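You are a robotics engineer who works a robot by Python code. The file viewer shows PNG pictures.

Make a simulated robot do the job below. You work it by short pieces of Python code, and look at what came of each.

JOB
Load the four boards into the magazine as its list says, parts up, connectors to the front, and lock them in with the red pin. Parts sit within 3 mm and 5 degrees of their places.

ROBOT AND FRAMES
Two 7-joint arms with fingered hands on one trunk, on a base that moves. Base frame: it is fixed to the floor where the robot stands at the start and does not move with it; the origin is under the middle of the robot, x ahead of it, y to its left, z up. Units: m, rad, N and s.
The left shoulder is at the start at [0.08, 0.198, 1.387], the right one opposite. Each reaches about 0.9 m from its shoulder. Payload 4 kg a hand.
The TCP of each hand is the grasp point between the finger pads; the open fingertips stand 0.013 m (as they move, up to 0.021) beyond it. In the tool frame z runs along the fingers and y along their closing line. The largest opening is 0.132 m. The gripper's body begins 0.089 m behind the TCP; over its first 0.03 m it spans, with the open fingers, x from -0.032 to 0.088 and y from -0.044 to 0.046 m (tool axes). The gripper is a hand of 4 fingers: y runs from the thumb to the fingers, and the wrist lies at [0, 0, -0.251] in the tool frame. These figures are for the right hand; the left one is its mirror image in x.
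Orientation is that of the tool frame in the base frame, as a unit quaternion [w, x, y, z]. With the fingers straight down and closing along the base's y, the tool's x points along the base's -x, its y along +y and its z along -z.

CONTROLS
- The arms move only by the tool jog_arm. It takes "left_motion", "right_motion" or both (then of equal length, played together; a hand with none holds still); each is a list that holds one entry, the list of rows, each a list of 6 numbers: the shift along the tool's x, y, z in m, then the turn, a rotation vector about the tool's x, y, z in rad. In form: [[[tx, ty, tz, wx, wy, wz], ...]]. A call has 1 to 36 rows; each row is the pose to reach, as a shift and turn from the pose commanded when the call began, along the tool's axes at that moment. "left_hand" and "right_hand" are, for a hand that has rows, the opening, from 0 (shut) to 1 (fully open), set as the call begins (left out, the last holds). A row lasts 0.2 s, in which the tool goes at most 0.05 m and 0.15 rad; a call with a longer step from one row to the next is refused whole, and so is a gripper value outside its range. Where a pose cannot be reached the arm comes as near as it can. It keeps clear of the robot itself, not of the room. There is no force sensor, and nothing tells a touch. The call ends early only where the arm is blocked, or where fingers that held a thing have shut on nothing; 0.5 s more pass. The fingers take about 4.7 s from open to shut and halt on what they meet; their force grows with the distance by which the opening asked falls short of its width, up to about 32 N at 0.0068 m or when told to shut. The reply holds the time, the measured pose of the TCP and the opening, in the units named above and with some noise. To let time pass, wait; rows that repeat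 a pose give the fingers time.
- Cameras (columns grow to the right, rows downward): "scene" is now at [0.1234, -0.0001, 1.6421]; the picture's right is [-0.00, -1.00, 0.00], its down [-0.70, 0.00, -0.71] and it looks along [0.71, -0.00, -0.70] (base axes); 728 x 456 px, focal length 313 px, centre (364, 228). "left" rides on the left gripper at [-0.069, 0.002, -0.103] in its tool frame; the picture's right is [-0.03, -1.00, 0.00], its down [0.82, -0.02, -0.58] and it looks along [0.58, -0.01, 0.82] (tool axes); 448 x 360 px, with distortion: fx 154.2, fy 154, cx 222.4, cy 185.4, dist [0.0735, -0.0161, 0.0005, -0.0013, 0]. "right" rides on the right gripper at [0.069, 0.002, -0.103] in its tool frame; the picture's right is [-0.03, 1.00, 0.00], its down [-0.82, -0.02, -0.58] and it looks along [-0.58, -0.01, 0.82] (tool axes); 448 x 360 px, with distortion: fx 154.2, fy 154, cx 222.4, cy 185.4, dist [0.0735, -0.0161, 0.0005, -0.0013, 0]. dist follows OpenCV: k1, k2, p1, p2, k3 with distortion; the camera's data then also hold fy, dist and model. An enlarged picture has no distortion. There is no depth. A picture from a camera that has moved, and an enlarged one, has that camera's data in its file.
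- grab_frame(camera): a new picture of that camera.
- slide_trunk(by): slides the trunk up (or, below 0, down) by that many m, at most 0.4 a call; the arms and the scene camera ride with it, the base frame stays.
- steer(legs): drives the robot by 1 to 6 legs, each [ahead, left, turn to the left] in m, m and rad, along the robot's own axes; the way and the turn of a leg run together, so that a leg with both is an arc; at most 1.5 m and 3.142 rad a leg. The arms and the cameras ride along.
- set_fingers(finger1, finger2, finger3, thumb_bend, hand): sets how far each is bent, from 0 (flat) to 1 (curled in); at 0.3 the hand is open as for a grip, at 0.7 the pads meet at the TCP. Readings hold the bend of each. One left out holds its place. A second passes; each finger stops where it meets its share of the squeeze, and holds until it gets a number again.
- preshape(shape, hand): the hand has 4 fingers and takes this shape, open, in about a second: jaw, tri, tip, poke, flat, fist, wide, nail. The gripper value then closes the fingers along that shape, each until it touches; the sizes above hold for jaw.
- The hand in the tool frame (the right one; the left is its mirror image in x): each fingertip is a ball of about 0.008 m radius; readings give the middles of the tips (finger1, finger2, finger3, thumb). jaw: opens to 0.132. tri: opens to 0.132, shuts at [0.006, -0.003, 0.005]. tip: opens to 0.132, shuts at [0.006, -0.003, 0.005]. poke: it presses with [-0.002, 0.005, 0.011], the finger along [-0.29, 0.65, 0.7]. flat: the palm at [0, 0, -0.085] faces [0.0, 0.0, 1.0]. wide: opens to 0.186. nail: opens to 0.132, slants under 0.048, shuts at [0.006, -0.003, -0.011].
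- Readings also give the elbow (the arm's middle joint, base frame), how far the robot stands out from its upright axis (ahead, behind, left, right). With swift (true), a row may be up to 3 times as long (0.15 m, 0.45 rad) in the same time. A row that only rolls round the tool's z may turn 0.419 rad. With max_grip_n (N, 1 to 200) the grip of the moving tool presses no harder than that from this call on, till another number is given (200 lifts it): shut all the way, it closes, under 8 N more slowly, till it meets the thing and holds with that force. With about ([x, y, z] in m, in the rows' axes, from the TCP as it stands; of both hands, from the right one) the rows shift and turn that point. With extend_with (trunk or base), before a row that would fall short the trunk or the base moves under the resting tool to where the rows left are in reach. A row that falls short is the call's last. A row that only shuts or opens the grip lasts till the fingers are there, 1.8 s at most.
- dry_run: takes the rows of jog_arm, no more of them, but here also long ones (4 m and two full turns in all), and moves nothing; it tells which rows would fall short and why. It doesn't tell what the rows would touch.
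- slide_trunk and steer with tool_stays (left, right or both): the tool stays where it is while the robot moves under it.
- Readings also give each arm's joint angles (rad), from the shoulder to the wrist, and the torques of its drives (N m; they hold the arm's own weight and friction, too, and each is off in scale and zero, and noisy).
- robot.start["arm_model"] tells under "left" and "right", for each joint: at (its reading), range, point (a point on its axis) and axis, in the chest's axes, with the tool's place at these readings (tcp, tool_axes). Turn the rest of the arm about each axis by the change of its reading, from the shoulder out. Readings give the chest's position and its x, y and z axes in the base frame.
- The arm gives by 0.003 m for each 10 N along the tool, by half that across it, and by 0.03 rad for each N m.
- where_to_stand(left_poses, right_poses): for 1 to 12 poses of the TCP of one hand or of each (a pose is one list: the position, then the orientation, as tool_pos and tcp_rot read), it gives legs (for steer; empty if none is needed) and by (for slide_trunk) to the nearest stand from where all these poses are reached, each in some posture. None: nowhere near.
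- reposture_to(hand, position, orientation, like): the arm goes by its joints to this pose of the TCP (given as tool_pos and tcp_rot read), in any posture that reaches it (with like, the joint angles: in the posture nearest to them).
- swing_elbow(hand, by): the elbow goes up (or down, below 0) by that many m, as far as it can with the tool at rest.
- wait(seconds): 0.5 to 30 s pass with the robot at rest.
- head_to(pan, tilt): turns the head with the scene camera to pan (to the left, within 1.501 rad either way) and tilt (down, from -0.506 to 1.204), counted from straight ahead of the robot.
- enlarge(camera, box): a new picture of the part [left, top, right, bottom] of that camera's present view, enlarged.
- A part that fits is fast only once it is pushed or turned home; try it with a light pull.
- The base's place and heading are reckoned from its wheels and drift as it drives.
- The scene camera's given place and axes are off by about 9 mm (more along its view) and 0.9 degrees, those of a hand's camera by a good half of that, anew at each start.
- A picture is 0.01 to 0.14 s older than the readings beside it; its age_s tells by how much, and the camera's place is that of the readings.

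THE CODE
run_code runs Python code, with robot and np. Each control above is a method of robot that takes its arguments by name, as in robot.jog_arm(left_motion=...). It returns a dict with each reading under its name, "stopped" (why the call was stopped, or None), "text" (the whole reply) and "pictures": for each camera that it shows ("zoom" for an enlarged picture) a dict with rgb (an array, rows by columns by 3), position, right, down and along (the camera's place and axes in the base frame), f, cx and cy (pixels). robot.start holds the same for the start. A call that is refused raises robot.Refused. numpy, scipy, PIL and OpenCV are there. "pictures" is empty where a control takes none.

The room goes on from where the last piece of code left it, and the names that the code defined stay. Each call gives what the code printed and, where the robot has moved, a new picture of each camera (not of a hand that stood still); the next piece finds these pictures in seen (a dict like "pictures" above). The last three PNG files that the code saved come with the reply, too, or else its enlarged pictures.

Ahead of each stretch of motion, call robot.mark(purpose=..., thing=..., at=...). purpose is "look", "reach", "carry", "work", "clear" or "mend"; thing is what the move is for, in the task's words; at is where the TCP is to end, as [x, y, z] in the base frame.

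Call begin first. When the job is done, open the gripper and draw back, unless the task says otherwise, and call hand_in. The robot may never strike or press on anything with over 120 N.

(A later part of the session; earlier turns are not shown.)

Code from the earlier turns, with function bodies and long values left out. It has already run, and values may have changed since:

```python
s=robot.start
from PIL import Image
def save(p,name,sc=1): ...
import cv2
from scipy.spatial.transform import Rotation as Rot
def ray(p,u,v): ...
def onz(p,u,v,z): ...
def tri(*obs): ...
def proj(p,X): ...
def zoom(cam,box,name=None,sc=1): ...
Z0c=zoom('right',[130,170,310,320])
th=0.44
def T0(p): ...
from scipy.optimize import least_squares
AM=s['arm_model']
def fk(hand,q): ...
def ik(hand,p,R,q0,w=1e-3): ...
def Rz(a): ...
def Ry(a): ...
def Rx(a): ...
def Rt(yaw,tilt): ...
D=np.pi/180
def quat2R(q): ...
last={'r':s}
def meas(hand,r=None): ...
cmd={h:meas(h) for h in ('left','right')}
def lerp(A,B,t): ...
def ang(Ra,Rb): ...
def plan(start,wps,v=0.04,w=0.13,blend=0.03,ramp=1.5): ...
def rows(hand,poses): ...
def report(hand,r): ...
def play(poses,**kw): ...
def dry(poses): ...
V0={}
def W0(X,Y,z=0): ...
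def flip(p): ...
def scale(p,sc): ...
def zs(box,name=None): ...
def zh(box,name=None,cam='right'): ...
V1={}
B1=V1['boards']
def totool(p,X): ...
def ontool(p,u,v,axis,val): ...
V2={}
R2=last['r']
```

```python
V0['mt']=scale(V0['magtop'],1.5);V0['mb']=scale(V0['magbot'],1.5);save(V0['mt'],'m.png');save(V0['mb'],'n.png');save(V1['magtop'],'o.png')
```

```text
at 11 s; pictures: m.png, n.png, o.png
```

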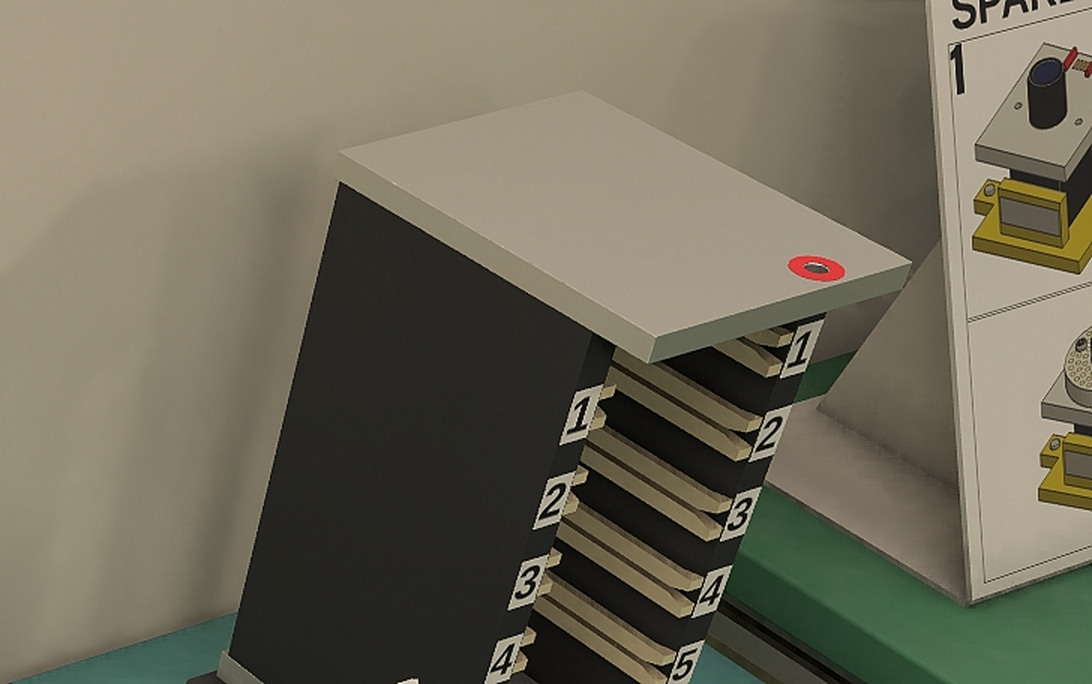

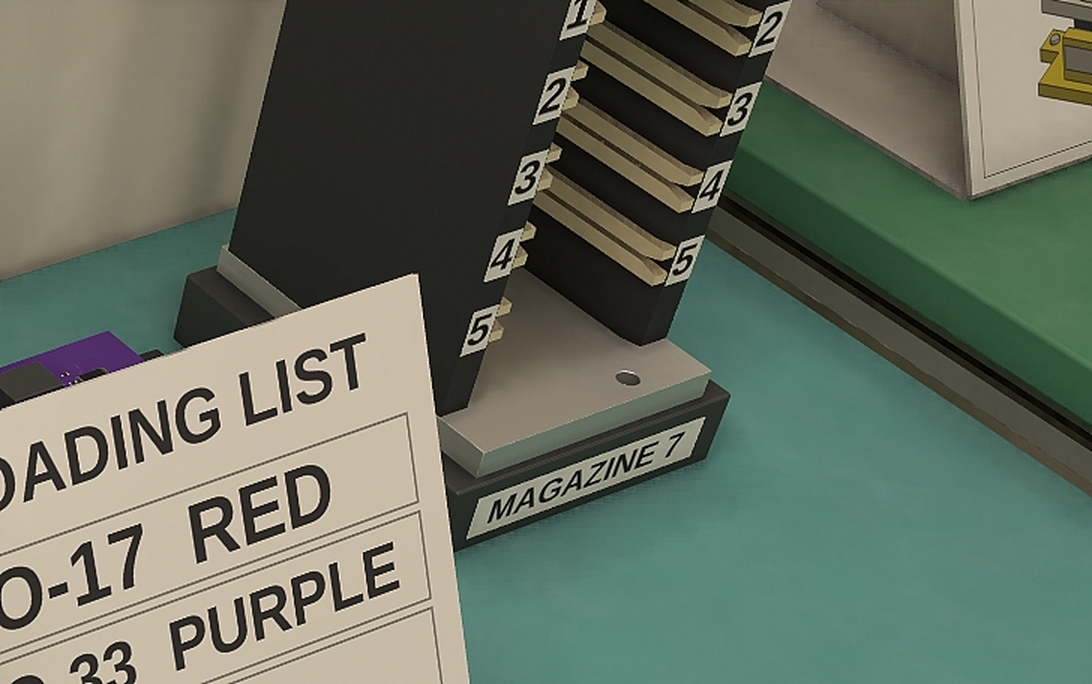

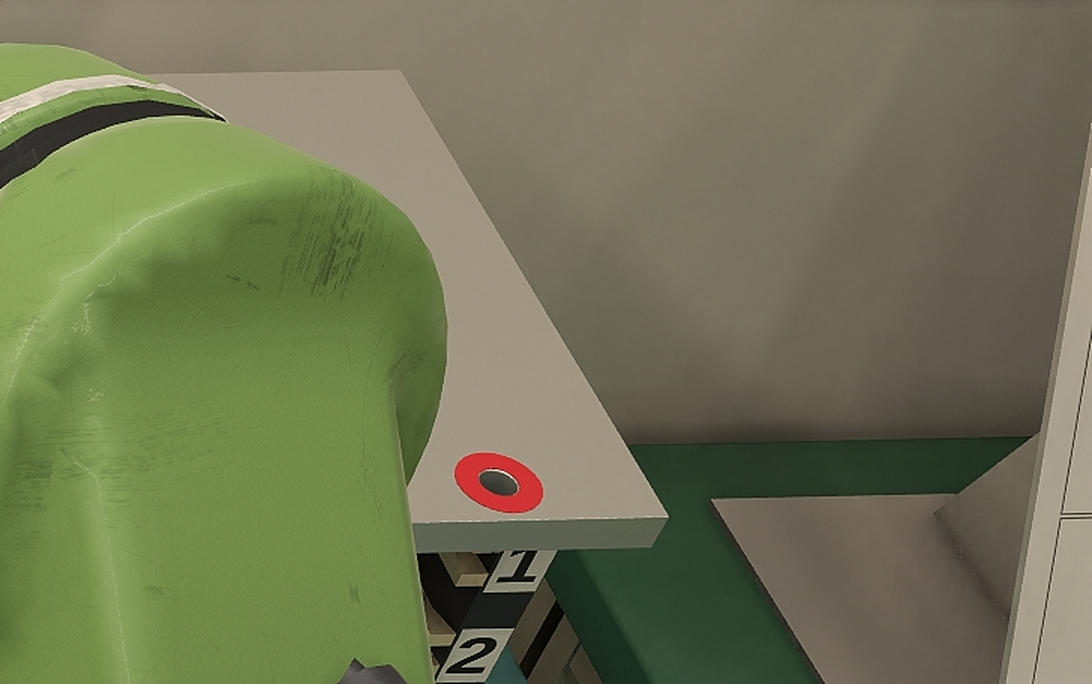

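```python
for i in range(3):
    r=robot.grab_frame(camera='right');p=r['pictures']['right'];print([k for k in r if k not in('pictures',)][:6],p['position'],p['along'],r.get('right_tool_pos'))
print(meas('right')[0])
RT=Rz(th)
PAR={}  # name -> [value, prior, sigma]
def par(n,v,sg): PAR[n]=[v,v,sg]
for c,sp,sr in(('scene',0.007,0.012),('right',0.004,0.007),('left',0.004,0.007)):
    for i in range(3): par(f'{c}_t{i}',0,sp);par(f'{c}_r{i}',0,sr)
for b in(0,1):
    par(f'b{b}x',0,0.015/(1+2*b));par(f'b{b}y',0,0.015/(1+2*b));par(f'b{b}h',0,0.015/(1+2*b))
SHOT={}
def shot(n,cam,base,sp=0.0007,sr=0.0015):
    SHOT[n]=(cam,base)
    for i in range(3): par(f'{n}_t{i}',0,sp);par(f'{n}_r{i}',0,sr)
def campose(P,sn,p):
    cam,b=SHOT[sn]
    R=RT.T@np.stack([p['right'],p['down'],p['along']],1);o=T0(np.array(p['position']))
    o=o+R@np.array([P[f'{cam}_t{i}']+P[f'{sn}_t{i}'] for i in range(3)])
    R=R@Rot.from_rotvec([P[f'{cam}_r{i}']+P[f'{sn}_r{i}'] for i in range(3)]).as_matrix()
    if f'b{b}x' in P:
        c=np.array([-0.3,-0.3,0]);Q=Rz(P[f'b{b}h']);o=Q@(o-c)+c+[P[f'b{b}x'],P[f'b{b}y'],0];R=Q@R
    return o,R
def pj(cp,p,X):
    c=(np.asarray(X)-cp[0])@cp[1];return np.stack([p['cx']+p['f']*c[...,0]/c[...,2],p['cy']+p['f']*c[...,1]/c[...,2]],-1)
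OBS=[]
def ob(sn,p,fn,u,v,sg=1.5,tag=''): OBS.append((sn,p,fn,np.array([u,v],float),sg,tag))
def solve(show=4):
    names=list(PAR);x0=np.array([PAR[n][0] for n in names],float);pr=np.array([PAR[n][1] for n in names]);sg=np.array([PAR[n][2] for n in names])
    def res(x):
        P=dict(zip(names,x));C={};out=[]
        for sn,p,fn,uv,s_,tag in OBS:
            if sn not in C:C[sn]=campose(P,sn,p)
            out.append((pj(C[sn],p,fn(P))-uv)/s_)
        return np.r_[np.concatenate(out),(x-pr)/sg]
    r=least_squares(res,x0,x_scale=np.minimum(sg,0.005),loss='soft_l1',f_scale=2,max_nfev=30)
    global P,SD
    for n,v in zip(names,r.x):PAR[n][0]=v
    P=dict(zip(names,r.x));SD=dict(zip(names,np.sqrt(np.diag(np.linalg.inv(r.jac.T@r.jac)))))
    e=r.fun[:2*len(OBS)].reshape(-1,2);print('rms',np.sqrt((e**2).mean()),'n',len(OBS))
    for o,x in zip(OBS,e):
        if np.abs(x).max()>show/1.5:print('  big',o[0],o[5],o[3],(x*o[4]).round(1))
def pp(*pre):
    print('; '.join(f'{n}={P[n]:.4f}±{SD[n]*1000:.1f}' for n in P if any(n.startswith(x) for x in pre)))
# boards
par('BW',0.1,0.003);par('BL',0.16,0.01);par('Bz',0.86,0.05)
for c,y in dict(g=-0.09,r=-0.217,b=-0.343,p=-0.47).items(): par('B'+c+'x',0.335,.05);par('B'+c+'y',y,.05);par('B'+c+'h',0,.1)
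def bc(c,k):
    sx={'B':1,'F':-1}[k[0]];sy={'L':1,'R':-1}[k[1]]
    def f(P):
        h=P['B'+c+'h'];a=sx*P['BL']/2;b=sy*P['BW']/2
        return np.array([P['B'+c+'x']+a*np.cos(h)-b*np.sin(h),P['B'+c+'y']+a*np.sin(h)+b*np.cos(h),P['Bz']])
    return f
# magazine: origin at mouth face centre, z of slot 3
for n,v in dict(Mx=0.32,My=-0.7,Mz=0.96,Mh=0,Mw=0.069,Mwi=0.053,Mo=0.04,Md=0.17,Mtop=0.13,Mth=0.012,Mbot=-0.125,Mp=0.04,Mli=0.052,Mlo=0.069,Mlh=0.012,Mlz=0,Mhx=-0.02,Mhy=-0.035,Mri=0.045,Mr1=0.005,Mr2=0.009,Mrx=0.0).items():par(n,v,0.05)
par('Mlx',-0.0003,0.0005)
def M(P,x,y,z):
    h=P['Mh'];return np.array([P['Mx']+x*np.cos(h)-y*np.sin(h),P['My']+x*np.sin(h)+y*np.cos(h),P['Mz']+z])
SY={'L':1,'R':-1}
def mc(fb,lr,lev): return lambda P:M(P,{'F':-P['Mo'],'B':P['Md'],'M':0}[fb],SY[lr]*P['Mw'],{'T':P['Mtop'],'U':P['Mtop']-P['Mth'],'B':P['Mbot']}[lev])
def mi(lr): return lambda P:M(P,0,SY[lr]*P['Mwi'],P['Mbot'])
def ml(lr,k,tb,io): return lambda P:M(P,P['Mlx'],SY[lr]*P['Ml'+io],(3-k)*P['Mp']+P['Mlz']+{'t':1,'b':-1}[tb]*P['Mlh'])
def mr(lr,k,j): return lambda P:M(P,P['Mrx'],SY[lr]*P['Mri'],(3-k)*P['Mp']+np.sign(j)*P['Mr%d'%abs(j)])
def mh(lev): return lambda P:M(P,P['Mhx'],P['Mhy'],P['Mtop'] if lev=='T' else P['Mbot'])
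def pt(n,init=None):
    if init is not None:
        for a,v in zip('xyz',init):par(n+a,v,0.1)
    return lambda P:np.array([P[n+'x'],P[n+'y'],P[n+'z']])
def lab(sn,p,lr,k,tl=None,tr=None,br=None,bl=None,sg=1.5):
    l,r_=('o','i') if lr=='L' else ('i','o')
    for uv,tb,io in((tl,'t',l),(tr,'t',r_),(br,'b',r_),(bl,'b',l)):
        if uv: ob(sn,p,ml(lr,k,tb,io),*uv,sg=sg,tag=f'lab{lr}{k}{tb}{io}')
def bo(sn,p,sg=1.5,**kw):
    for k,uv in kw.items(): ob(sn,p,bc(k[0],k[1:]),*uv,sg=sg,tag=k)
def mo(sn,p,sg=1.5,**kw):
    for k,uv in kw.items(): ob(sn,p,mc(*k),*uv,sg=sg,tag=k)
shot('s0','scene',0);shot('s1','scene',1);shot('s2','scene',2);shot('h1','right',1);shot('h2','right',2);shot('l2','left',2)
cTL=pt('CL',(0.18,-0.02,1.06));cTR=pt('CR',(0.18,-0.45,1.06));pinT=pt('PT',(0.49,-0.19,1.085))
bo('s0',V0['pinbot'],gBL=(178,186),gBR=(318,136),rBR=(494,81),bBL=(521,71),gFL=(299,346))
bo('s0',V0['boards'],bBR=(226,149),pBL=(257,140),pBR=(374,101))
ob('s0',V0['pinbot'],cTL,307,169);ob('s0',V0['mb'],cTR,418,275);ob('s0',V0['pintop'],pinT,347,73)
mo('s0',V0['mt'],BLT=(339,151),BRT=(582,90),FRT=(912,262),FLT=(655,337),FLU=(649,363),FRU=(904,288),MLU=(594,333))
ob('s0',V0['mt'],mh('T'),816.5,268);ob('s0',V0['mb'],mh('B'),628,377.5)
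mo('s0',V0['mb'],FLB=(483,453),FRB=(711,371),MRB=(666,338));ob('s0',V0['mb'],mi('R'),641,346);ob('s0',V0['mb'],mi('L'),467,407)
bo('s1',B1,gBL=(269,397),gBR=(421,390),rBL=(466,388),rBR=(615,388),bBL=(649,386),bBR=(798,380),pBL=(835,381),pBR=(983,376),pFR=(1029,585))
ob('s1',B1,cTL,41,523);ob('s1',B1,pinT,478,53)
mo('s1',V1['magtop'],BRT=(401,70),FRT=(668,516),FRU=(652,547));ob('s1',V1['magtop'],mh('T'),499,482.5)
bo('h1',V1['h2'],bBR=(234,109),pBL=(321,110),pBR=(665,96),pFR=(733,581),pFL=(278,605));ob('h1',V1['h2'],cTR,202,220,sg=3)
mo('h1',V1['h1'],BLT=(583,33));mo('h1',V1['hm'],FLB=(328,521),FRB=(790,505),MLB=(301,437));ob('h1',V1['hm'],mi('L'),354,434)
lab('h1',V1['hm'],'L',5,(340,312),(394,310),(377,366),(326,368));lab('h1',V1['hm'],'L',4,(374,211),(433,209),(413,273),(357,275));lab('h1',V1['hm'],'L',3,(411,94),None,(452,166),(392,168))
bo('s2',V2['gr'],gBL=(211,124),gBR=(521,110),rBL=(611,111),rBR=(921,111),bBL=(990,109))
bo('s2',V2['bp'],bBL=(180,128),bBR=(487,118),pBL=(566,123),pBR=(872,113),pFR=(970,611))
ob('s2',V2['card'],cTL,46,333);ob('s2',V2['bp'],cTR,809,591)
mo('s2',V2['magtop'],BRT=(403,35),FRT=(630,448),FRU=(617,467));ob('s2',V2['magtop'],mh('T'),495.5,414)
lab('s2',V2['magtop'],'R',2,(454,492),(494,492),(469,525),(429,525));lab('s2',V2['magtop'],'R',3,(413,546),(452,546),(429,576),(391,576))
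bo('h2',V2['hp'],rBR=(156,188),bBL=(209,186),bBR=(439,178),bFR=(377,646),bFL=(52,662),pBL=(498,181),pBR=(724,172),pFR=(780,634),pFL=(459,650))
bo('h2',V2['hr'],gBL=(284,145),gBR=(529,132),gFR=(225,626),rBL=(601,132),rBR=(837,131),rFR=(633,625),rFL=(294,627))
mo('h2',V2['hm2'],FLB=(247,577),FRB=(720,567),MLB=(213,460),MRB=(655,449));ob('h2',V2['hm2'],mi('L'),266,458);ob('h2',V2['hm2'],mi('R'),603,450);ob('h2',V2['hm2'],mh('B'),560,515)
mo('h2',V2['hm3'],sg=2.5,FLT=(450,100),FLU=(387,161))
lab('h2',V2['hm2'],'L',1,(555,54),(634,52),(571,123),(497,125));lab('h2',V2['hm2'],'L',2,(459,167),(530,165),(482,221),(415,223));lab('h2',V2['hm2'],'L',3,(385,256),(449,255),(409,301),(349,302));lab('h2',V2['hm2'],'L',4,(324,330),(381,328),(349,367),(294,368));lab('h2',V2['hm2'],'L',5,(273,391),(326,390),(299,421),(248,422))
lab('h2',V2['hm3'],'R',2,(769,210),(860,208),(746,283),(662,285),sg=2);lab('h2',V2['hm3'],'R',3,(592,329),(674,327),(583,388),(506,390),sg=2);lab('h2',V2['hm3'],'R',4,(446,426),(520,424),(447,474),(376,476),sg=2);lab('h2',V2['hm3'],'R',5,(326,507),(393,505),(332,547),(268,548),sg=2)
for lr,k,j,uv in [('L',1,2,(271,81)),('L',1,1,(253,102)),('L',1,-1,(220,136)),('L',1,-2,(203,154)),('R',2,2,(704,215)),('R',2,1,(681,233)),('R',2,-1,(640,260)),('R',2,-2,(617,276)),('R',3,1,(517,347)),('R',3,-2,(468,382)),('R',4,1,(384,441)),('R',4,-2,(339,470)),('R',5,-2,(233,543))]:
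    ob('h2',V2['hm3'],mr(lr,k,j),*uv,sg=2,tag=f'rail{lr}{k}{j}')
bo('l2',V2['l'],gBL=(91,618),gBR=(128,485),rBL=(142,450),rBR=(175,356),bBL=(183,337),pBL=(211,253))
solve();pp('B');pp('M');pp('C','PT');pp('scene','right','b0','b1');pp('h2','s2')
```

```text
['stopped', 'text', 'taken'] [ 0.9972 -0.4119  1.2442] [ 0.6871  0.3134 -0.6555] None
['stopped', 'text', 'taken'] [ 0.9972 -0.4119  1.2442] [ 0.6871  0.3134 -0.6555] None
['stopped', 'text', 'taken'] [ 0.9972 -0.4119  1.2442] [ 0.6871  0.3134 -0.6555] None
[ 1.0816 -0.3716  1.1619]
rms 0.6049852528880534 n 166
  big h1 labL3to [411.  94.] [4.5 1.6]
BW=0.0994±0.7; BL=0.1590±1.1; Bz=0.8715±4.1; Bgx=0.3213±3.6; Bgy=-0.1029±3.1; Bgh=0.0422±5.4; Brx=0.3222±3.4; Bry=-0.2276±3.1; Brh=-0.0103±5.4; Bbx=0.3232±3.3; Bby=-0.3522±3.3; Bbh=0.0237±5.4; Bpx=0.3239±3.4; Bpy=-0.4767±3.7; Bph=0.0236±5.1
Mx=0.2974±3.7; My=-0.7059±4.7; Mz=0.9813±3.7; Mh=0.0023±5.0; Mw=0.0697±0.5; Mwi=0.0532±0.5; Mo=0.0300±0.3; Md=0.1587±1.2; Mtop=0.1298±0.9; Mth=0.0114±0.3; Mbot=-0.1261±0.9; Mp=0.0400±0.3; Mli=0.0544±0.4; Mlo=0.0693±0.5; Mlh=0.0118±0.1; Mlz=-0.0001±0.2; Mhx=-0.0164±0.3; Mhy=-0.0302±0.4; Mri=0.0460±0.3; Mr1=0.0045±0.2; Mr2=0.0094±0.2; Mrx=-0.0003±0.2; Mlx=-0.0006±0.2
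CLx=0.1730±3.6; CLy=-0.0315±3.1; CLz=1.0652±3.5; CRx=0.1735±3.1; CRy=-0.4497±3.5; CRz=1.0648±3.4; PTx=0.4765±4.4; PTy=-0.2071±3.5; PTz=1.0967±3.6
scene_t0=0.0037±3.4; scene_r0=0.0032±1.5; scene_t1=0.0009±3.2; scene_r1=0.0051±3.7; scene_t2=-0.0059±4.4; scene_r2=0.0111±3.6; right_t0=-0.0028±3.6; right_r0=0.0057±1.4; right_t1=-0.0003±3.0; right_r1=0.0013±3.8; right_t2=-0.0000±3.2; right_r2=-0.0045±3.4; b0x=-0.0000±3.8; b0y=0.0022±4.3; b0h=-0.0108±2.3; b1x=-0.0016±1.3; b1y=-0.0016±1.4; b1h=-0.0006±1.7
s2_t0=0.0001±0.7; s2_r0=-0.0007±1.1; s2_t1=0.0001±0.6; s2_r1=0.0000±1.2; s2_t2=-0.0000±0.6; s2_r2=0.0002±1.2; h2_t0=-0.0002±0.7; h2_r0=-0.0005±1.3; h2_t1=-0.0003±0.6; h2_r1=0.0004±1.3; h2_t2=-0.0002±0.6; h2_r2=-0.0005±1.3
at 11 s; pictures: none, as the robot has not moved
```

```python
EXTRA=[]
def solve(show=4,fix=()):
    global P,SD
    names=[n for n in PAR if not any(n.startswith(f) for f in fix)];base={n:v[0] for n,v in PAR.items()}
    x0=np.array([PAR[n][0] for n in names],float);pr=np.array([PAR[n][1] for n in names]);sg=np.array([PAR[n][2] for n in names])
    def res(x):
        P=dict(base);P.update(zip(names,x));C={};out=[]
        for sn,p,fn,uv,s_,tag in OBS:
            if sn not in C:C[sn]=campose(P,sn,p)
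            out.append((pj(C[sn],p,fn(P))-uv)/s_)
        out+=[f(P) for f in EXTRA]
        return np.r_[np.concatenate(out),(x-pr)/sg]
    r=least_squares(res,x0,x_scale=np.minimum(sg,0.005),loss='soft_l1',f_scale=2,max_nfev=12,ftol=1e-4)
    for n,v in zip(names,r.x):PAR[n][0]=v
    P={n:v[0] for n,v in PAR.items()};SD={n:0 for n in P};SD.update(zip(names,np.sqrt(np.diag(np.linalg.inv(r.jac.T@r.jac)))))
    e=r.fun[:2*len(OBS)].reshape(-1,2);print('rms',np.sqrt((e**2).mean()),'n',len(OBS))
    for o,x in zip(OBS,e):
        if np.abs(x).max()>show/1.5:print('  big',o[0],o[5],o[3],(x*o[4]).round(1))
def camtool(P,p,cam='right'):
    R=p['tcp'][1].T@np.stack([p['right'],p['down'],p['along']],1);o=totool(p,np.array(p['position']))
    return o+R@np.array([P[f'{cam}_t{i}'] for i in range(3)]),R@Rot.from_rotvec([P[f'{cam}_r{i}'] for i in range(3)]).as_matrix()
def rays(cp,p,uv):
    uv=np.atleast_2d(np.array(uv,float));d=np.c_[(uv[:,0]-p['cx'])/p['f'],(uv[:,1]-p['cy'])/p['f'],np.ones(len(uv))]@cp[1].T
    return d/np.linalg.norm(d,axis=1)[:,None]
par('tipr',0.008,0.0005)
def tipobs(p,c,uv,cam='right'):
    def f(P):
        cp=camtool(P,p,cam);d=rays(cp,p,uv)
        return (np.linalg.norm(np.cross(np.array(c)-cp[0],d),axis=1)-P['tipr'])/0.0003
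    EXTRA.append(f)
tipobs(V2['hfL'],(0.018,0.065,0.005),[(612,440),(625,462),(630,490),(625,522),(607,552),(580,572),(550,586),(520,592)])
tipobs(V2['hfL'],(-0.018,0.065,0.005),[(693,130),(707,152),(713,177),(709,203),(692,228),(667,245),(635,251),(605,251)])
tipobs(V2['hfR'],(0.018,-0.065,0.005),[(345,457),(331,483),(327,510),(334,541),(355,570),(385,592),(415,601),(445,604)])
tipobs(V2['hfR'],(-0.018,-0.065,0.005),[(238,160),(227,183),(224,207),(231,234),(250,255),(278,268),(310,272)])
PAR['BW']=[0.1,0.1,0.0002];PAR['BL']=[0.16,0.16,0.0003]
import time;t0=time.time()
solve();pp('B');pp('M');pp('C','PT');pp('scene','right','tipr');print([ (f(P)*0.3).round(2) for f in EXTRA],time.time()-t0)
Z={k:0 for k in P}
print(camtool(Z,V2['hfL']),camtool(Z,V1['h2']),camtool(P,V2['hfL']))
def toolplane(p,uv,axis,val):
    cp=camtool(P,p);d=rays(cp,p,uv);return cp[0]+d*((val-cp[0][axis])/d[:,axis])[:,None]
print(toolplane(V2['hfL'],[(337,487)],0,0.028),toolplane(V2['hfL'],[(495,102)],0,-0.008),toolplane(V2['hfR'],[(611,492)],0,0.028),toolplane(V2['hfR'],[(453,122)],0,-0.008),toolplane(V2['hfL'],[(103,227)],0,0.0295))
```

```text
rms 0.6055966391030683 n 166
  big h1 labL3to [411.  94.] [4.5 1.7]
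BW=0.1000±0.2; BL=0.1599±0.3; Bz=0.8701±0.9; Bgx=0.3267±1.2; Bgy=-0.0992±1.1; Bgh=0.0433±3.1; Brx=0.3277±1.0; Bry=-0.2246±0.9; Brh=-0.0092±3.1; Bbx=0.3289±0.9; Bby=-0.3499±0.8; Bbh=0.0247±3.2; Bpx=0.3297±0.8; Bpy=-0.4752±0.8; Bph=0.0246±2.7
Mx=0.3032±0.9; My=-0.7057±1.0; Mz=0.9806±0.9; Mh=0.0033±2.3; Mw=0.0701±0.2; Mwi=0.0535±0.3; Mo=0.0302±0.2; Md=0.1596±0.6; Mtop=0.1306±0.4; Mth=0.0114±0.3; Mbot=-0.1269±0.4; Mp=0.0402±0.1; Mli=0.0547±0.2; Mlo=0.0697±0.2; Mlh=0.0118±0.1; Mlz=-0.0001±0.2; Mhx=-0.0165±0.3; Mhy=-0.0304±0.3; Mri=0.0462±0.2; Mr1=0.0046±0.2; Mr2=0.0095±0.2; Mrx=-0.0003±0.2; Mlx=-0.0006±0.2
CLx=0.1774±1.5; CLy=-0.0276±1.2; CLz=1.0650±1.3; CRx=0.1784±0.8; CRy=-0.4482±0.8; CRz=1.0646±1.0; PTx=0.4828±2.3; PTy=-0.2039±1.3; PTz=1.0966±1.6
scene_t0=0.0018±1.7; scene_r0=0.0033±1.5; scene_t1=-0.0037±1.4; scene_r1=0.0043±2.2; scene_t2=-0.0058±1.3; scene_r2=0.0103±1.8; right_t0=-0.0044±0.3; right_r0=0.0052±1.4; right_t1=-0.0042±0.2; right_r1=0.0004±2.1; right_t2=0.0033±0.4; right_r2=-0.0049±1.1; tipr=0.0082±0.1
[array([-0.14, -0.05,  0.02,  0.19,  0.26,  0.06,  0.09,  0.17]), array([-0.02, -0.  ,  0.07,  0.08, -0.05, -0.14, -0.38, -0.07]), array([-0.17, -0.08,  0.06,  0.2 ,  0.2 ,  0.23,  0.08,  0.08]), array([ 0.03,  0.01,  0.05,  0.1 , -0.11, -0.41, -0.5 ])] 2.833889961242676
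(array([ 0.0712,  0.0001, -0.1022]), array([[ 0.0242,  0.8163, -0.577 ],
       [-0.9997,  0.0201, -0.0136],
       [ 0.0004,  0.5772,  0.8166]])) (array([ 0.0698,  0.0032, -0.1036]), array([[ 0.0259,  0.8162, -0.5772],
       [-0.9997,  0.0216, -0.0142],
       [ 0.0008,  0.5773,  0.8165]])) (array([ 0.0658,  0.0043, -0.102 ]), array([[ 0.0204,  0.8134, -0.5812],
       [-0.9998,  0.0151, -0.0141],
       [-0.0028,  0.5814,  0.8136]]))
[[ 0.028   0.0647 -0.0194]] [[-0.008   0.0653 -0.0187]] [[ 0.028  -0.0623 -0.02  ]] [[-0.008  -0.0652 -0.0187]] [[ 0.0295  0.0568 -0.0524]]
at 11 s; pictures: none, as the robot has not moved
```

```python
for h in('right','left'):
    p=dict(s['pictures'][h]);p['tcp']=meas(h,s);print(camtool(Z,p,h))
p=dict(Z0c);p['tcp']=meas('right',s);print(camtool(Z,p))
print(camtool(Z,V2['l'],'left'))
print(R2['pictures'].keys(),[ (k,v['position']) for k,v in R2['pictures'].items()],seen['right']['position'],V2['hfL']['position'],V2['gr']['position'])
print(robot.grab_frame(camera='right')['text'])
def fkw(r,h='right'):
    p,R,_=fk(h,r[h+'_joint angles']);C=np.array(r['chest axes']).T
    return C@p+r['chest position'],C@R
print(fkw(R2)[0],meas('right',R2)[0],fkw(s)[0],meas('right',s)[0])
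```

```text
(array([ 0.069 ,  0.0001, -0.1052]), array([[-0.0246, -0.8167, -0.5766],
       [ 0.9997, -0.0205, -0.0136],
       [-0.0007, -0.5767,  0.8169]]))
(array([-0.0683,  0.0029, -0.1024]), array([[-0.0277,  0.8154,  0.5781],
       [-0.9996, -0.0223, -0.0165],
       [-0.0005, -0.5784,  0.8159]]))
(array([ 0.069 ,  0.0001, -0.1052]), array([[-0.0246, -0.8167, -0.5766],
       [ 0.9997, -0.0205, -0.0136],
       [-0.0007, -0.5767,  0.8169]]))
(array([-0.0703,  0.0029, -0.1042]), array([[ 0.0254, -0.8157,  0.5777],
       [ 0.9997,  0.0213, -0.0139],
       [-0.001 ,  0.5779,  0.8161]]))
dict_keys([]) [] [ 0.9972 -0.4119  1.2442] [ 0.9972 -0.4119  1.2442] [ 0.7046 -0.384   1.6799]
taken
[ 1.0788 -0.373   1.1614] [ 1.0816 -0.3716  1.1619] [ 0.4318 -0.1512  1.0473] [ 0.4331 -0.1511  1.0444]
at 11 s; pictures: none, as the robot has not moved
```

```python
FL=np.diag([-1.,-1,1])
p_=dict(s['pictures']['right']);p_['tcp']=meas('right',s)
Rs=[camtool(Z,p_)[1],camtool(Z,V2['hfL'])[1]@FL,camtool(Z,V1['h2'])[1]@FL]
p_=dict(s['pictures']['left']);p_['tcp']=meas('left',s)
Mx_=np.diag([-1.,1,1])
RC={'right':Rot.from_matrix(np.array(Rs)).mean().as_matrix(),'left':Rot.from_matrix(np.array([camtool(Z,p_,'left')[1],camtool(Z,V2['l'],'left')[1]@FL])).mean().as_matrix()}
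OC={'right':np.array([0.069,0.002,-0.103]),'left':np.array([-0.069,0.002,-0.103])}
def tcp_cam(p,cam='right',flipped=False):
    R=Rot.from_matrix(np.stack([p['right'],p['down'],p['along']],1)@(FL if flipped else np.eye(3))).as_matrix()@RC[cam].T
    return np.array(p['position'])-R@OC[cam],R
def zh(box,name=None,cam='right',fl=True):
    p=zoom(cam,box);t=tcp_cam(p,cam)
    p=scale(flip(p),2);p['tcp']=t
    if name: save(p,name)
    return p
for V in(V1,V2):
    for k,p in V.items():
        if 'tcp' in p: p['tcp']=tcp_cam(p,'left' if k=='l' else 'right',True)
def now(h='right'):
    p,R=tcp_cam(robot.grab_frame(camera=h)['pictures'][h],h);return T0(p),RT.T@R
solve();pp('B');pp('M');pp('C','PT');pp('scene','right','tipr')
def plane(sn,p,uv,axis,val):
    cp=campose(P,sn,p);d=rays(cp,p,uv);return cp[0]+d*((val-cp[0][axis])/d[:,axis])[:,None]
zr=P['Bz']-0.0016
print('front rail',plane('s2',V2['gr'],[(125,453),(112,491),(520,448),(520,485),(945,441),(945,479)],2,zr),plane('s2',V2['bp'],[(555,453),(560,490),(957,446),(962,484)],2,zr),plane('h2',V2['hp'],[(440,466),(440,502),(777,457),(780,492),(70,477),(60,511)],2,zr))
print('rear rail',plane('s2',V2['bp'],[(140,184),(140,216),(535,179),(535,210)],2,zr),plane('h2',V2['hp'],[(465,224),(462,248),(165,231),(158,255)],2,zr))
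print('card base',plane('h1',V1['h1'],[(283,693)],2,0.81), 'table z?', [ (z,plane('h1',V1['hm'],[(253,631)],2,z),plane('h2',V2['hm2'],[(160,641)],2,z)) for z in (0.80,0.81)])
print(now())
Wz=zs([400,175,560,425],'a.png')
q=R2['right_joint angles'];_,_,pts=fk('right',q);C=np.array(R2['chest axes']).T;pts=np.array([T0(C@x+R2['chest position']) for x in pts])
cp=campose(P,'s2',Wz);im=Wz['rgb'].copy()
for x,rad in zip(pts[3:],(0.045,0.045,0.05,0.04)):
    u=pj(cp,Wz,x);dep=((x-cp[0])@cp[1])[2];cv2.circle(im,tuple(int(a) for a in u),int(Wz['f']*rad/dep),(255,0,0),1);cv2.circle(im,tuple(int(a) for a in u),3,(255,0,0),-1)
Image.fromarray(im).save('a.png')
```

```text
rms 0.6057470525446226 n 166
  big h1 labL3to [411.  94.] [4.5 1.7]
BW=0.1000±0.2; BL=0.1599±0.2; Bz=0.8688±0.9; Bgx=0.3247±1.2; Bgy=-0.1010±1.1; Bgh=0.0436±3.1; Brx=0.3257±1.0; Bry=-0.2264±0.9; Brh=-0.0089±3.1; Bbx=0.3270±0.9; Bby=-0.3518±0.8; Bbh=0.0251±3.1; Bpx=0.3278±0.8; Bpy=-0.4770±0.8; Bph=0.0250±2.7
Mx=0.3015±0.9; My=-0.7076±1.0; Mz=0.9793±0.9; Mh=0.0037±2.3; Mw=0.0701±0.2; Mwi=0.0535±0.3; Mo=0.0302±0.2; Md=0.1597±0.6; Mtop=0.1306±0.4; Mth=0.0114±0.3; Mbot=-0.1269±0.4; Mp=0.0402±0.1; Mli=0.0547±0.2; Mlo=0.0697±0.2; Mlh=0.0118±0.1; Mlz=-0.0001±0.2; Mhx=-0.0165±0.3; Mhy=-0.0304±0.3; Mri=0.0463±0.2; Mr1=0.0046±0.2; Mr2=0.0095±0.2; Mrx=-0.0003±0.2; Mlx=-0.0006±0.2
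CLx=0.1753±1.5; CLy=-0.0294±1.2; CLz=1.0638±1.3; CRx=0.1765±0.8; CRy=-0.4501±0.8; CRz=1.0633±0.9; PTx=0.4809±2.3; PTy=-0.2056±1.3; PTz=1.0954±1.6
scene_t0=0.0037±1.7; scene_r0=0.0032±1.5; scene_t1=-0.0015±1.4; scene_r1=0.0041±2.2; scene_t2=-0.0064±1.3; scene_r2=0.0101±1.8; right_t0=-0.0024±0.3; right_r0=0.0052±1.4; right_t1=-0.0020±0.2; right_r1=0.0001±2.1; right_t2=0.0026±0.4; right_r2=-0.0054±1.1; tipr=0.0082±0.1
front rail [[ 0.2945 -0.0459  0.8672]
 [ 0.2831 -0.0448  0.8672]
 [ 0.2951 -0.163   0.8672]
 [ 0.284  -0.1646  0.8672]
 [ 0.2963 -0.2892  0.8672]
 [ 0.2848 -0.2896  0.8672]] [[ 0.2971 -0.4142  0.8672]
 [ 0.2859 -0.4149  0.8672]
 [ 0.2983 -0.5342  0.8672]
 [ 0.2868 -0.5337  0.8672]] [[ 0.2974 -0.4156  0.8672]
 [ 0.2866 -0.4172  0.8672]
 [ 0.2984 -0.5342  0.8672]
 [ 0.2877 -0.5339  0.8672]
 [ 0.2961 -0.2871  0.8672]
 [ 0.286  -0.2881  0.8672]]
rear rail [[ 0.3865 -0.2874  0.8672]
 [ 0.3753 -0.2878  0.8672]
 [ 0.3873 -0.414   0.8672]
 [ 0.3764 -0.4133  0.8672]] [[ 0.3873 -0.4131  0.8672]
 [ 0.3767 -0.4132  0.8672]
 [ 0.3862 -0.2871  0.8672]
 [ 0.3757 -0.288   0.8672]]
card base [[ 0.2146 -0.4502  0.81  ]] table z? [(0.8, array([[ 0.2656, -0.6232,  0.8   ]]), array([[ 0.266 , -0.6231,  0.8   ]])), (0.81, array([[ 0.26, -0.62,  0.81]]), array([[ 0.2642, -0.62  ,  0.81  ]]))]
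(array([ 0.2726, -0.4886,  1.1606]), array([[-0.9711, -0.0057,  0.2386],
       [-0.0054,  1.    ,  0.002 ],
       [-0.2386,  0.0007, -0.9711]]))
at 11 s; pictures: a.png
```

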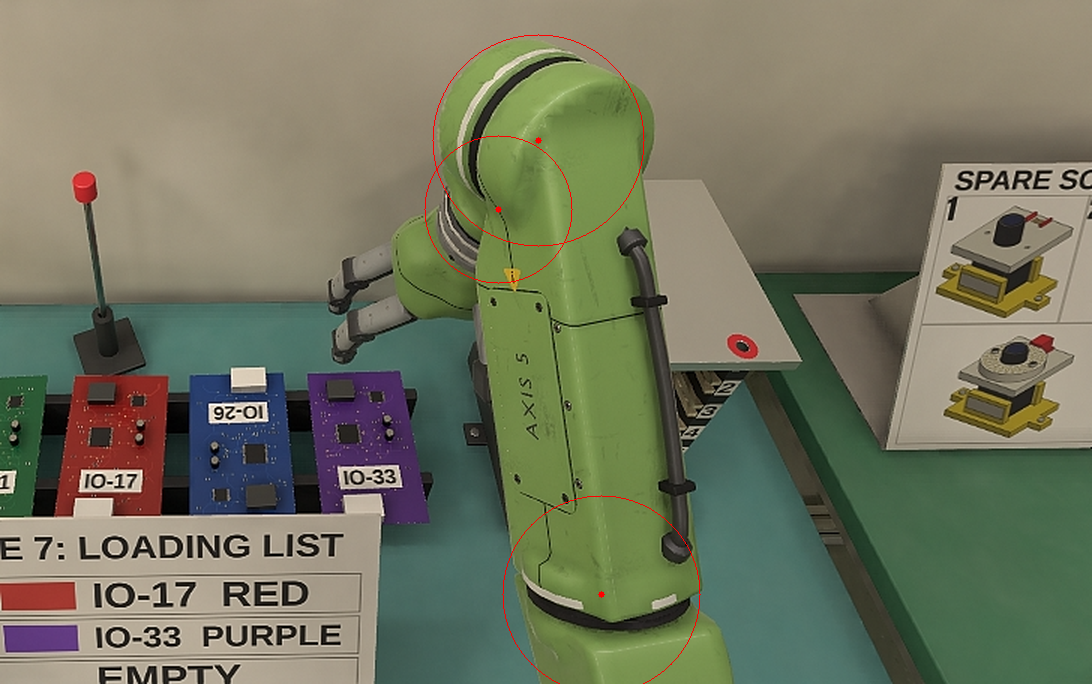

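```python
def toW(x): return (W0(*x[0]),RT@x[1])+tuple(x[2:])
def sync(h='right'):
    cmd[h]=tcp_cam(robot.grab_frame(camera=h)['pictures'][h],h)
def mark(pu,thing,p): robot.mark(purpose=pu,thing=thing,at=[round(float(x),4) for x in W0(*p)])
def armpts(r=None,h='right'):
    r=r or last['r'];C=np.array(r['chest axes']).T
    return np.array([T0(C@x+r['chest position']) for x in fk(h,r[h+'_joint angles'])[2]])
def go(wps,h='right',test=False,opening=None,pk={},**kw):
    sync(h);ps=plan(cmd[h],[toW(x) for x in wps],**pk)
    if test:
        r=robot.dry_run(**{h+'_motion':rows(h,ps)});print(len(ps),'rows:',r['text'][:700]);return ps
    if opening is not None: kw[h+'_hand']=opening
    r=robot.jog_arm(**{h+'_motion':rows(h,ps)},**kw);last['r']=r
    p,R=now(h)
    print(len(ps),'rows t',r['t'],'stopped',r['stopped'],'pos',p,'err mm',((p-wps[-1][0])*1000).round(1),'rot err deg',(Rot.from_matrix(R@wps[-1][1].T).as_rotvec()/D).round(2),'gap',r[h+'_finger_gap'],'\n  read',T0(meas(h)[0]),'q',r[h+'_joint angles'],'tq',r[h+'_joint torques'],'elbow',T0(np.array(r[h+'_elbow'])),'chest z',r['chest position'][2],'\n  tips',r[h+'_fingertips'])
    if r['stopped']: print(r['text'][:500])
    return r
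TILT=5*D
Rr=Rt(P['Brh'],TILT)
gp=np.array([0.2902,-0.2266,0.866])
wps=[((0.32,-0.25,1.06),Rr,None,0.06),((0.318,gp[1],0.955),Rr,0.03,0.02),((0.300,gp[1],0.912),Rr,0.02)]
go(wps,test=True)
mark('reach','red board',gp)
go(wps,opening=0.822)
print(armpts())
```

```text
14 rows: every row is in reach
right fingertips at the last pose, as now bent (base frame): [[0.951, -0.072, 0.907], [0.984, -0.057, 0.91], [1.038, -0.175, 0.91], [1.006, -0.19, 0.907]]
14 rows t 14.1 stopped None pos [ 0.2996 -0.2248  0.913 ] err mm [-0.4  1.8  1. ] rot err deg [-0.08  0.06  0.01] gap 0.106 
  read [ 0.2996 -0.223   0.9128] q [-0.667, 0.291, 0.501, 0.876, 2.45, 1.951, 1.611] tq [0.59, 14.56, 12.91, 6.81, -0.04, 0.06, 0.16] elbow [ 0.0358 -0.4194  1.1681] chest z 1.4233 
  tips [[0.0177, 0.0621, 0.005], [-0.0177, 0.0614, 0.0052], [-0.018, -0.0623, 0.0046], [0.0176, -0.0625, 0.0052]]
[[-0.1155 -0.5339  1.5238]
 [-0.1155 -0.5341  1.4238]
 [-0.0778 -0.5043  1.2628]
 [ 0.0356 -0.4143  1.1702]
 [ 0.1144 -0.3517  1.1437]
 [ 0.276  -0.2231  1.1637]
 [ 0.2822 -0.2233  1.094 ]]
at 14 s; pictures: scene, right
```

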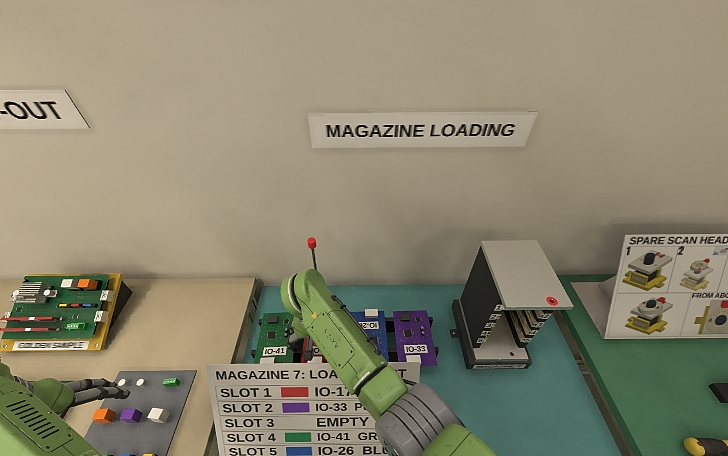

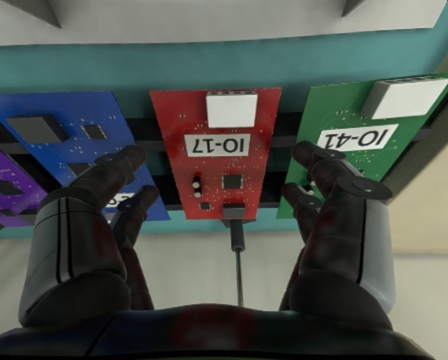

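```python
def chestT(r=None):
    r=r or last['r'];return T0(np.array(r['chest position'])),RT.T@np.array(r['chest axes']).T
def ik4(hand,p,R,q0,j,val):
    rg=np.array(AM[hand]['range']);q0=np.clip(q0,rg[:,0]+1e-4,rg[:,1]-1e-4)
    def f(q):
        pp_,RR,_=fk(hand,q)
        return np.r_[pp_-p,0.3*Rot.from_matrix(RR@R.T).as_rotvec(),0.01*(q[j]-val)]
    r=least_squares(f,q0,bounds=(rg[:,0],rg[:,1]),max_nfev=60);return r.x,np.linalg.norm(r.fun[:6])
def carddist(pts):
    best=[]
    for a,b in((pts[3],pts[4]),(pts[4],pts[5]),(pts[5],pts[6])):
        X=a+np.linspace(0,1,50)[:,None]*(b-a);E=np.c_[np.full(50,0.178),np.clip(X[:,1],-0.45,-0.03),np.full(50,1.064)]
        best.append(np.linalg.norm(X-E,axis=1).min())
    return np.round(best,3)
c0,_=chestT();qn=np.array(last['r']['right_joint angles'])
for nm,g in(('red',gp),('purple',np.array([0.292,-0.478,0.866]))):
  for j4 in(0.8,0.6,0.4,0.2,0.05):
    q,e=ik4('right',g-c0,Rr,qn,3,j4);pts=fk('right',q)[2]+c0;print(nm,q.round(2),round(e,4),pts[3].round(3),pts[4].round(3),carddist(pts))
for j4 in(0.876,0.6,0.4,0.2):
    q,e=ik4('right',now()[0]-c0,Rr,qn,3,j4);pts=fk('right',q)[2]+c0;print('now',q.round(2),round(e,4),pts[3].round(3),pts[4].round(3),carddist(pts))
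V3={}
V3['h']=zh([125,75,315,227],'a.png');V3['mag']=zs([440,232,600,378],'b.png');V3['mouth']=zs([450,290,571,372],'c.png');V3['pin']=zh([180,205,300,310])
V3['arm']=zs([260,260,500,456])
```

```text
red [-0.68  0.3   0.44  0.8   2.54  1.77  1.71] 0.0 [ 0.031 -0.416  1.163] [ 0.107 -0.356  1.123] [0.093 0.056 0.095]
red [-0.68  0.24  0.63  0.6   2.57  1.69  1.75] 0.0 [ 0.034 -0.414  1.181] [ 0.107 -0.356  1.136] [0.101 0.063 0.095]
red [-0.68  0.22  0.79  0.4   2.61  1.6   1.79] 0.0 [ 0.038 -0.411  1.201] [ 0.109 -0.354  1.149] [0.11  0.07  0.095]
red [-0.68  0.22  0.92  0.2   2.64  1.51  1.83] 0.0 [ 0.043 -0.407  1.222] [ 0.111 -0.353  1.164] [0.121 0.076 0.095]
red [-0.68  0.24  0.99  0.05  2.67  1.44  1.86] 0.0 [ 0.048 -0.403  1.238] [ 0.113 -0.351  1.176] [0.129 0.081 0.095]
purple [-0.15 -0.32  1.05  0.8   2.59  1.74  1.19] 0.0 [-0.03  -0.522  1.163] [ 0.065 -0.508  1.124] [0.14  0.069 0.1  ]
purple [-0.15 -0.37  1.23  0.6   2.63  1.65  1.23] 0.0 [-0.026 -0.521  1.185] [ 0.066 -0.508  1.139] [0.146 0.074 0.1  ]
purple [-0.15 -0.39  1.38  0.4   2.67  1.55  1.27] 0.0 [-0.021 -0.52   1.206] [ 0.068 -0.507  1.153] [0.153 0.079 0.1  ]
purple [-0.15 -0.38  1.5   0.2   2.71  1.46  1.31] 0.0 [-0.013 -0.519  1.227] [ 0.071 -0.507  1.168] [0.159 0.083 0.1  ]
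purple [-0.15 -0.36  1.58  0.05  2.73  1.4   1.33] 0.0 [-0.007 -0.518  1.242] [ 0.074 -0.507  1.178] [0.164 0.086 0.1  ]
now [-0.67  0.3   0.49  0.88  2.45  1.95  1.61] 0.0 [ 0.036 -0.415  1.17 ] [ 0.115 -0.352  1.144] [0.101 0.087 0.11 ]
now [-0.67  0.22  0.76  0.6   2.51  1.83  1.67] 0.0 [ 0.038 -0.413  1.196] [ 0.115 -0.353  1.161] [0.116 0.098 0.11 ]
now [-0.67  0.19  0.92  0.4   2.55  1.74  1.72] 0.0 [ 0.04  -0.412  1.217] [ 0.115 -0.353  1.175] [0.128 0.106 0.11 ]
now [-0.67  0.2   1.04  0.2   2.59  1.64  1.76] 0.0 [ 0.044 -0.409  1.239] [ 0.116 -0.352  1.19 ] [0.141 0.114 0.11 ]
at 14 s; pictures: a.png, b.png, c.png
```

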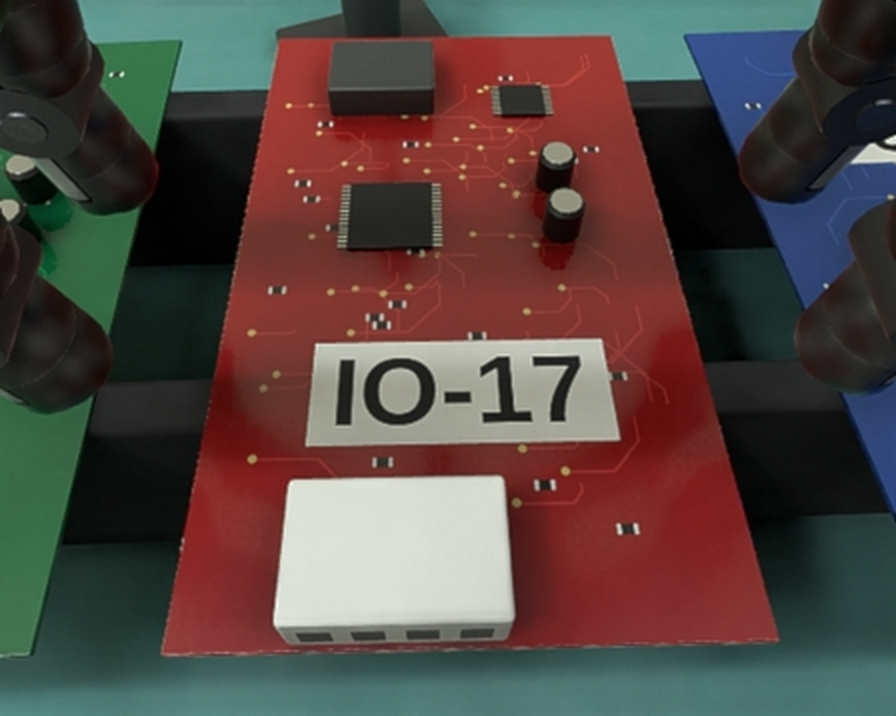

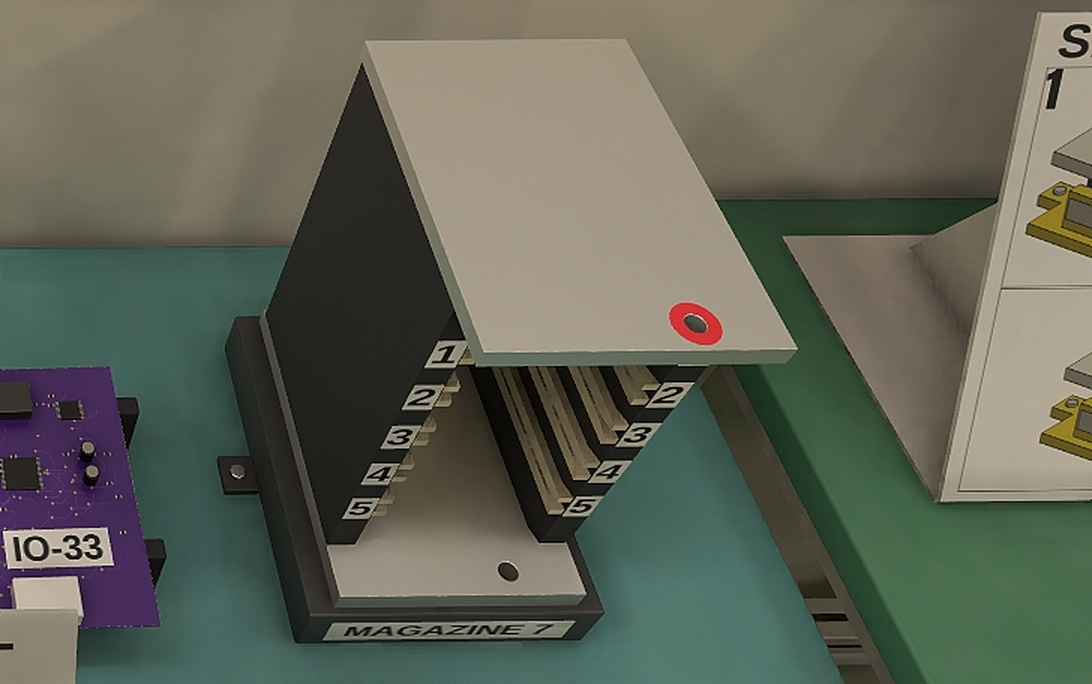

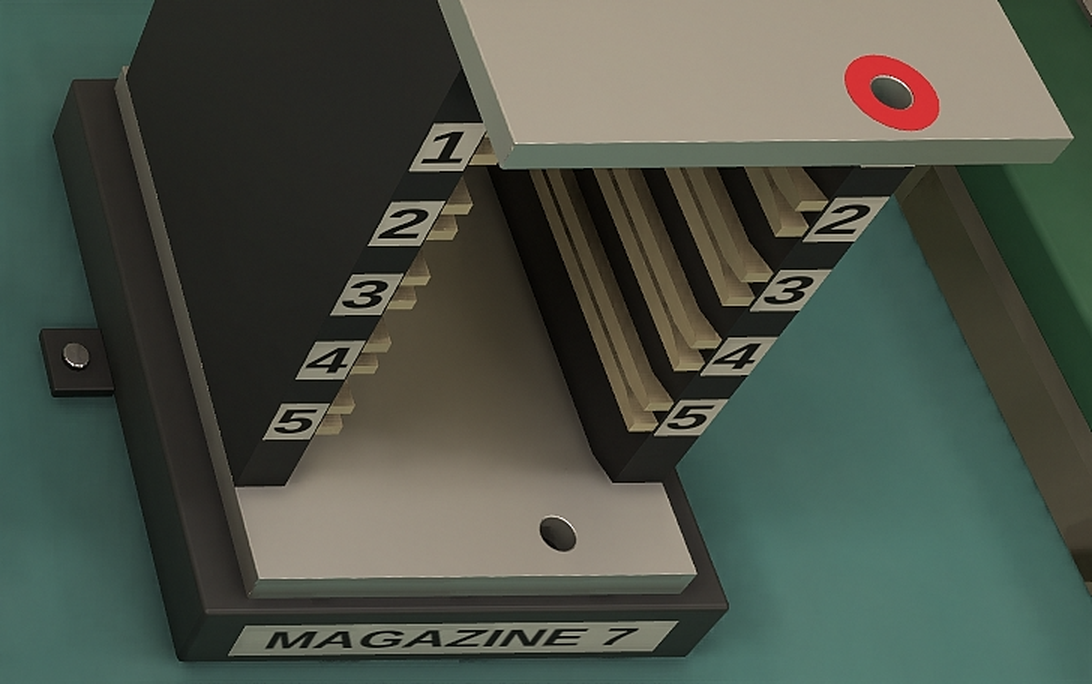

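```python
shot('h3','right',2,0.0003,0.0007);shot('s3','scene',2,0.0003,0.0007)
for sn in('s0','s1','s2','h1','h2'):
    for i in range(3): PAR[f'{sn}_t{i}'][2]=0.0003;PAR[f'{sn}_r{i}'][2]=0.0007
bo('h3',V3['h'],rBL=(278,38),rBR=(611,36),rFR=(779,641),rFL=(162,654),gBR=(181,40),gFR=(31,655),bBL=(685,34))
mo('s3',V3['mag'],BLT=(365,41),BRT=(626,39))
m=V3['mouth']
mo('s3',m,FLT=(514,145),FRT=(1074,137),FRU=(1055,163),FLB=(257,579),FRB=(696,574),MLB=(234,486),MRB=(662,483));ob('s3',m,mi('L'),285,485);ob('s3',m,mi('R'),612,482);ob('s3',m,mh('B'),558,533.5);ob('s3',m,mh('T'),892,92.5)
lab('s3',m,'L',1,(434,124),(488,123),(462,170),(408,171));lab('s3',m,'L',2,(392,202),(445,201),(421,245),(368,246));lab('s3',m,'L',3,(353,275),(404,274),(381,313),(331,314));lab('s3',m,'L',4,(316,341),(366,341),(344,379),(296,380));lab('s3',m,'L',5,(282,404),(330,403),(310,440),(263,440))
lab('s3',m,'R',2,(836,198),(889,197),(855,241),(802,242));lab('s3',m,'R',3,(781,270),(833,269),(801,310),(750,311));lab('s3',m,'R',4,(730,337),(780,337),(750,375),(700,376));lab('s3',m,'R',5,(682,400),(730,399),(702,435),(654,436))
solve();pp('B');pp('M');pp('C','PT');pp('scene','right','tipr','h3','h2')
zr=P['Bz']-0.0016
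print(plane('h3',V3['h'],[(160,380),(145,432),(760,362),(780,412)],2,zr))
print('flare',plane('s3',m,[(593,454),(560,370)],2,P['Mz']+P['Mbot'])-M(P,0,0,0))
cp=campose(P,'s3',V3['arm']);im=V3['arm']['rgb'].copy();pts=armpts()
for x,rad in zip(list(pts[3:])+[pts[4]*.5+pts[5]*.5],(0.045,0.045,0.05,0.04,0.045)):
    u=pj(cp,V3['arm'],x);dep=((x-cp[0])@cp[1])[2];cv2.circle(im,tuple(int(a) for a in u),int(V3['arm']['f']*rad/dep),(255,0,0),1);cv2.circle(im,tuple(int(a) for a in u),3,(255,0,0),-1)
Image.fromarray(im).save('a.png');save(V3['pin'],'b.png');save(V2['pin'],'c.png')
```

```text
rms 0.588035114934716 n 222
  big h1 labL3to [411.  94.] [5.  1.7]
BW=0.0999±0.1; BL=0.1597±0.2; Bz=0.8695±0.6; Bgx=0.3266±0.6; Bgy=-0.1019±0.4; Bgh=0.0405±2.3; Brx=0.3274±0.5; Bry=-0.2271±0.3; Brh=-0.0122±2.0; Bbx=0.3281±0.5; Bby=-0.3523±0.3; Bbh=0.0214±2.6; Bpx=0.3285±0.5; Bpy=-0.4773±0.3; Bph=0.0213±2.1
Mx=0.3013±0.7; My=-0.7073±0.6; Mz=0.9802±0.7; Mh=0.0002±1.6; Mw=0.0700±0.2; Mwi=0.0534±0.2; Mo=0.0302±0.2; Md=0.1594±0.5; Mtop=0.1302±0.3; Mth=0.0114±0.3; Mbot=-0.1268±0.3; Mp=0.0400±0.1; Mli=0.0546±0.1; Mlo=0.0696±0.2; Mlh=0.0118±0.1; Mlz=-0.0002±0.2; Mhx=-0.0166±0.3; Mhy=-0.0303±0.2; Mri=0.0462±0.1; Mr1=0.0045±0.2; Mr2=0.0095±0.2; Mrx=-0.0004±0.2; Mlx=-0.0007±0.2
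CLx=0.1775±1.0; CLy=-0.0299±0.8; CLz=1.0641±1.2; CRx=0.1771±0.6; CRy=-0.4497±0.5; CRz=1.0640±0.8; PTx=0.4820±2.1; PTy=-0.2069±0.9; PTz=1.0958±1.5
scene_t0=0.0027±1.0; scene_r0=0.0040±0.8; scene_t1=-0.0011±0.8; scene_r1=0.0067±1.4; scene_t2=-0.0052±0.9; scene_r2=0.0123±1.2; right_t0=-0.0028±0.2; right_r0=0.0058±0.8; right_t1=-0.0019±0.2; right_r1=0.0034±1.3; right_t2=0.0028±0.4; right_r2=-0.0042±1.0; h2_t0=-0.0001±0.3; h2_r0=0.0003±0.6; h2_t1=-0.0008±0.4; h2_r1=0.0002±0.6; h2_t2=0.0000±0.3; h2_r2=0.0002±0.6; tipr=0.0082±0.1; h3_t0=0.0000±0.3; h3_r0=-0.0005±0.7; h3_t1=0.0007±0.4; h3_r1=0.0001±0.7; h3_t2=0.0000±0.3; h3_r2=0.0000±0.7
[[ 0.2975 -0.165   0.8679]
 [ 0.2865 -0.1644  0.8679]
 [ 0.2979 -0.2897  0.8679]
 [ 0.2868 -0.2902  0.8679]]
flare [[ 0.0096 -0.0506 -0.1268]
 [ 0.0389 -0.0499 -0.1268]]
at 14 s; pictures: a.png, b.png, c.png
```

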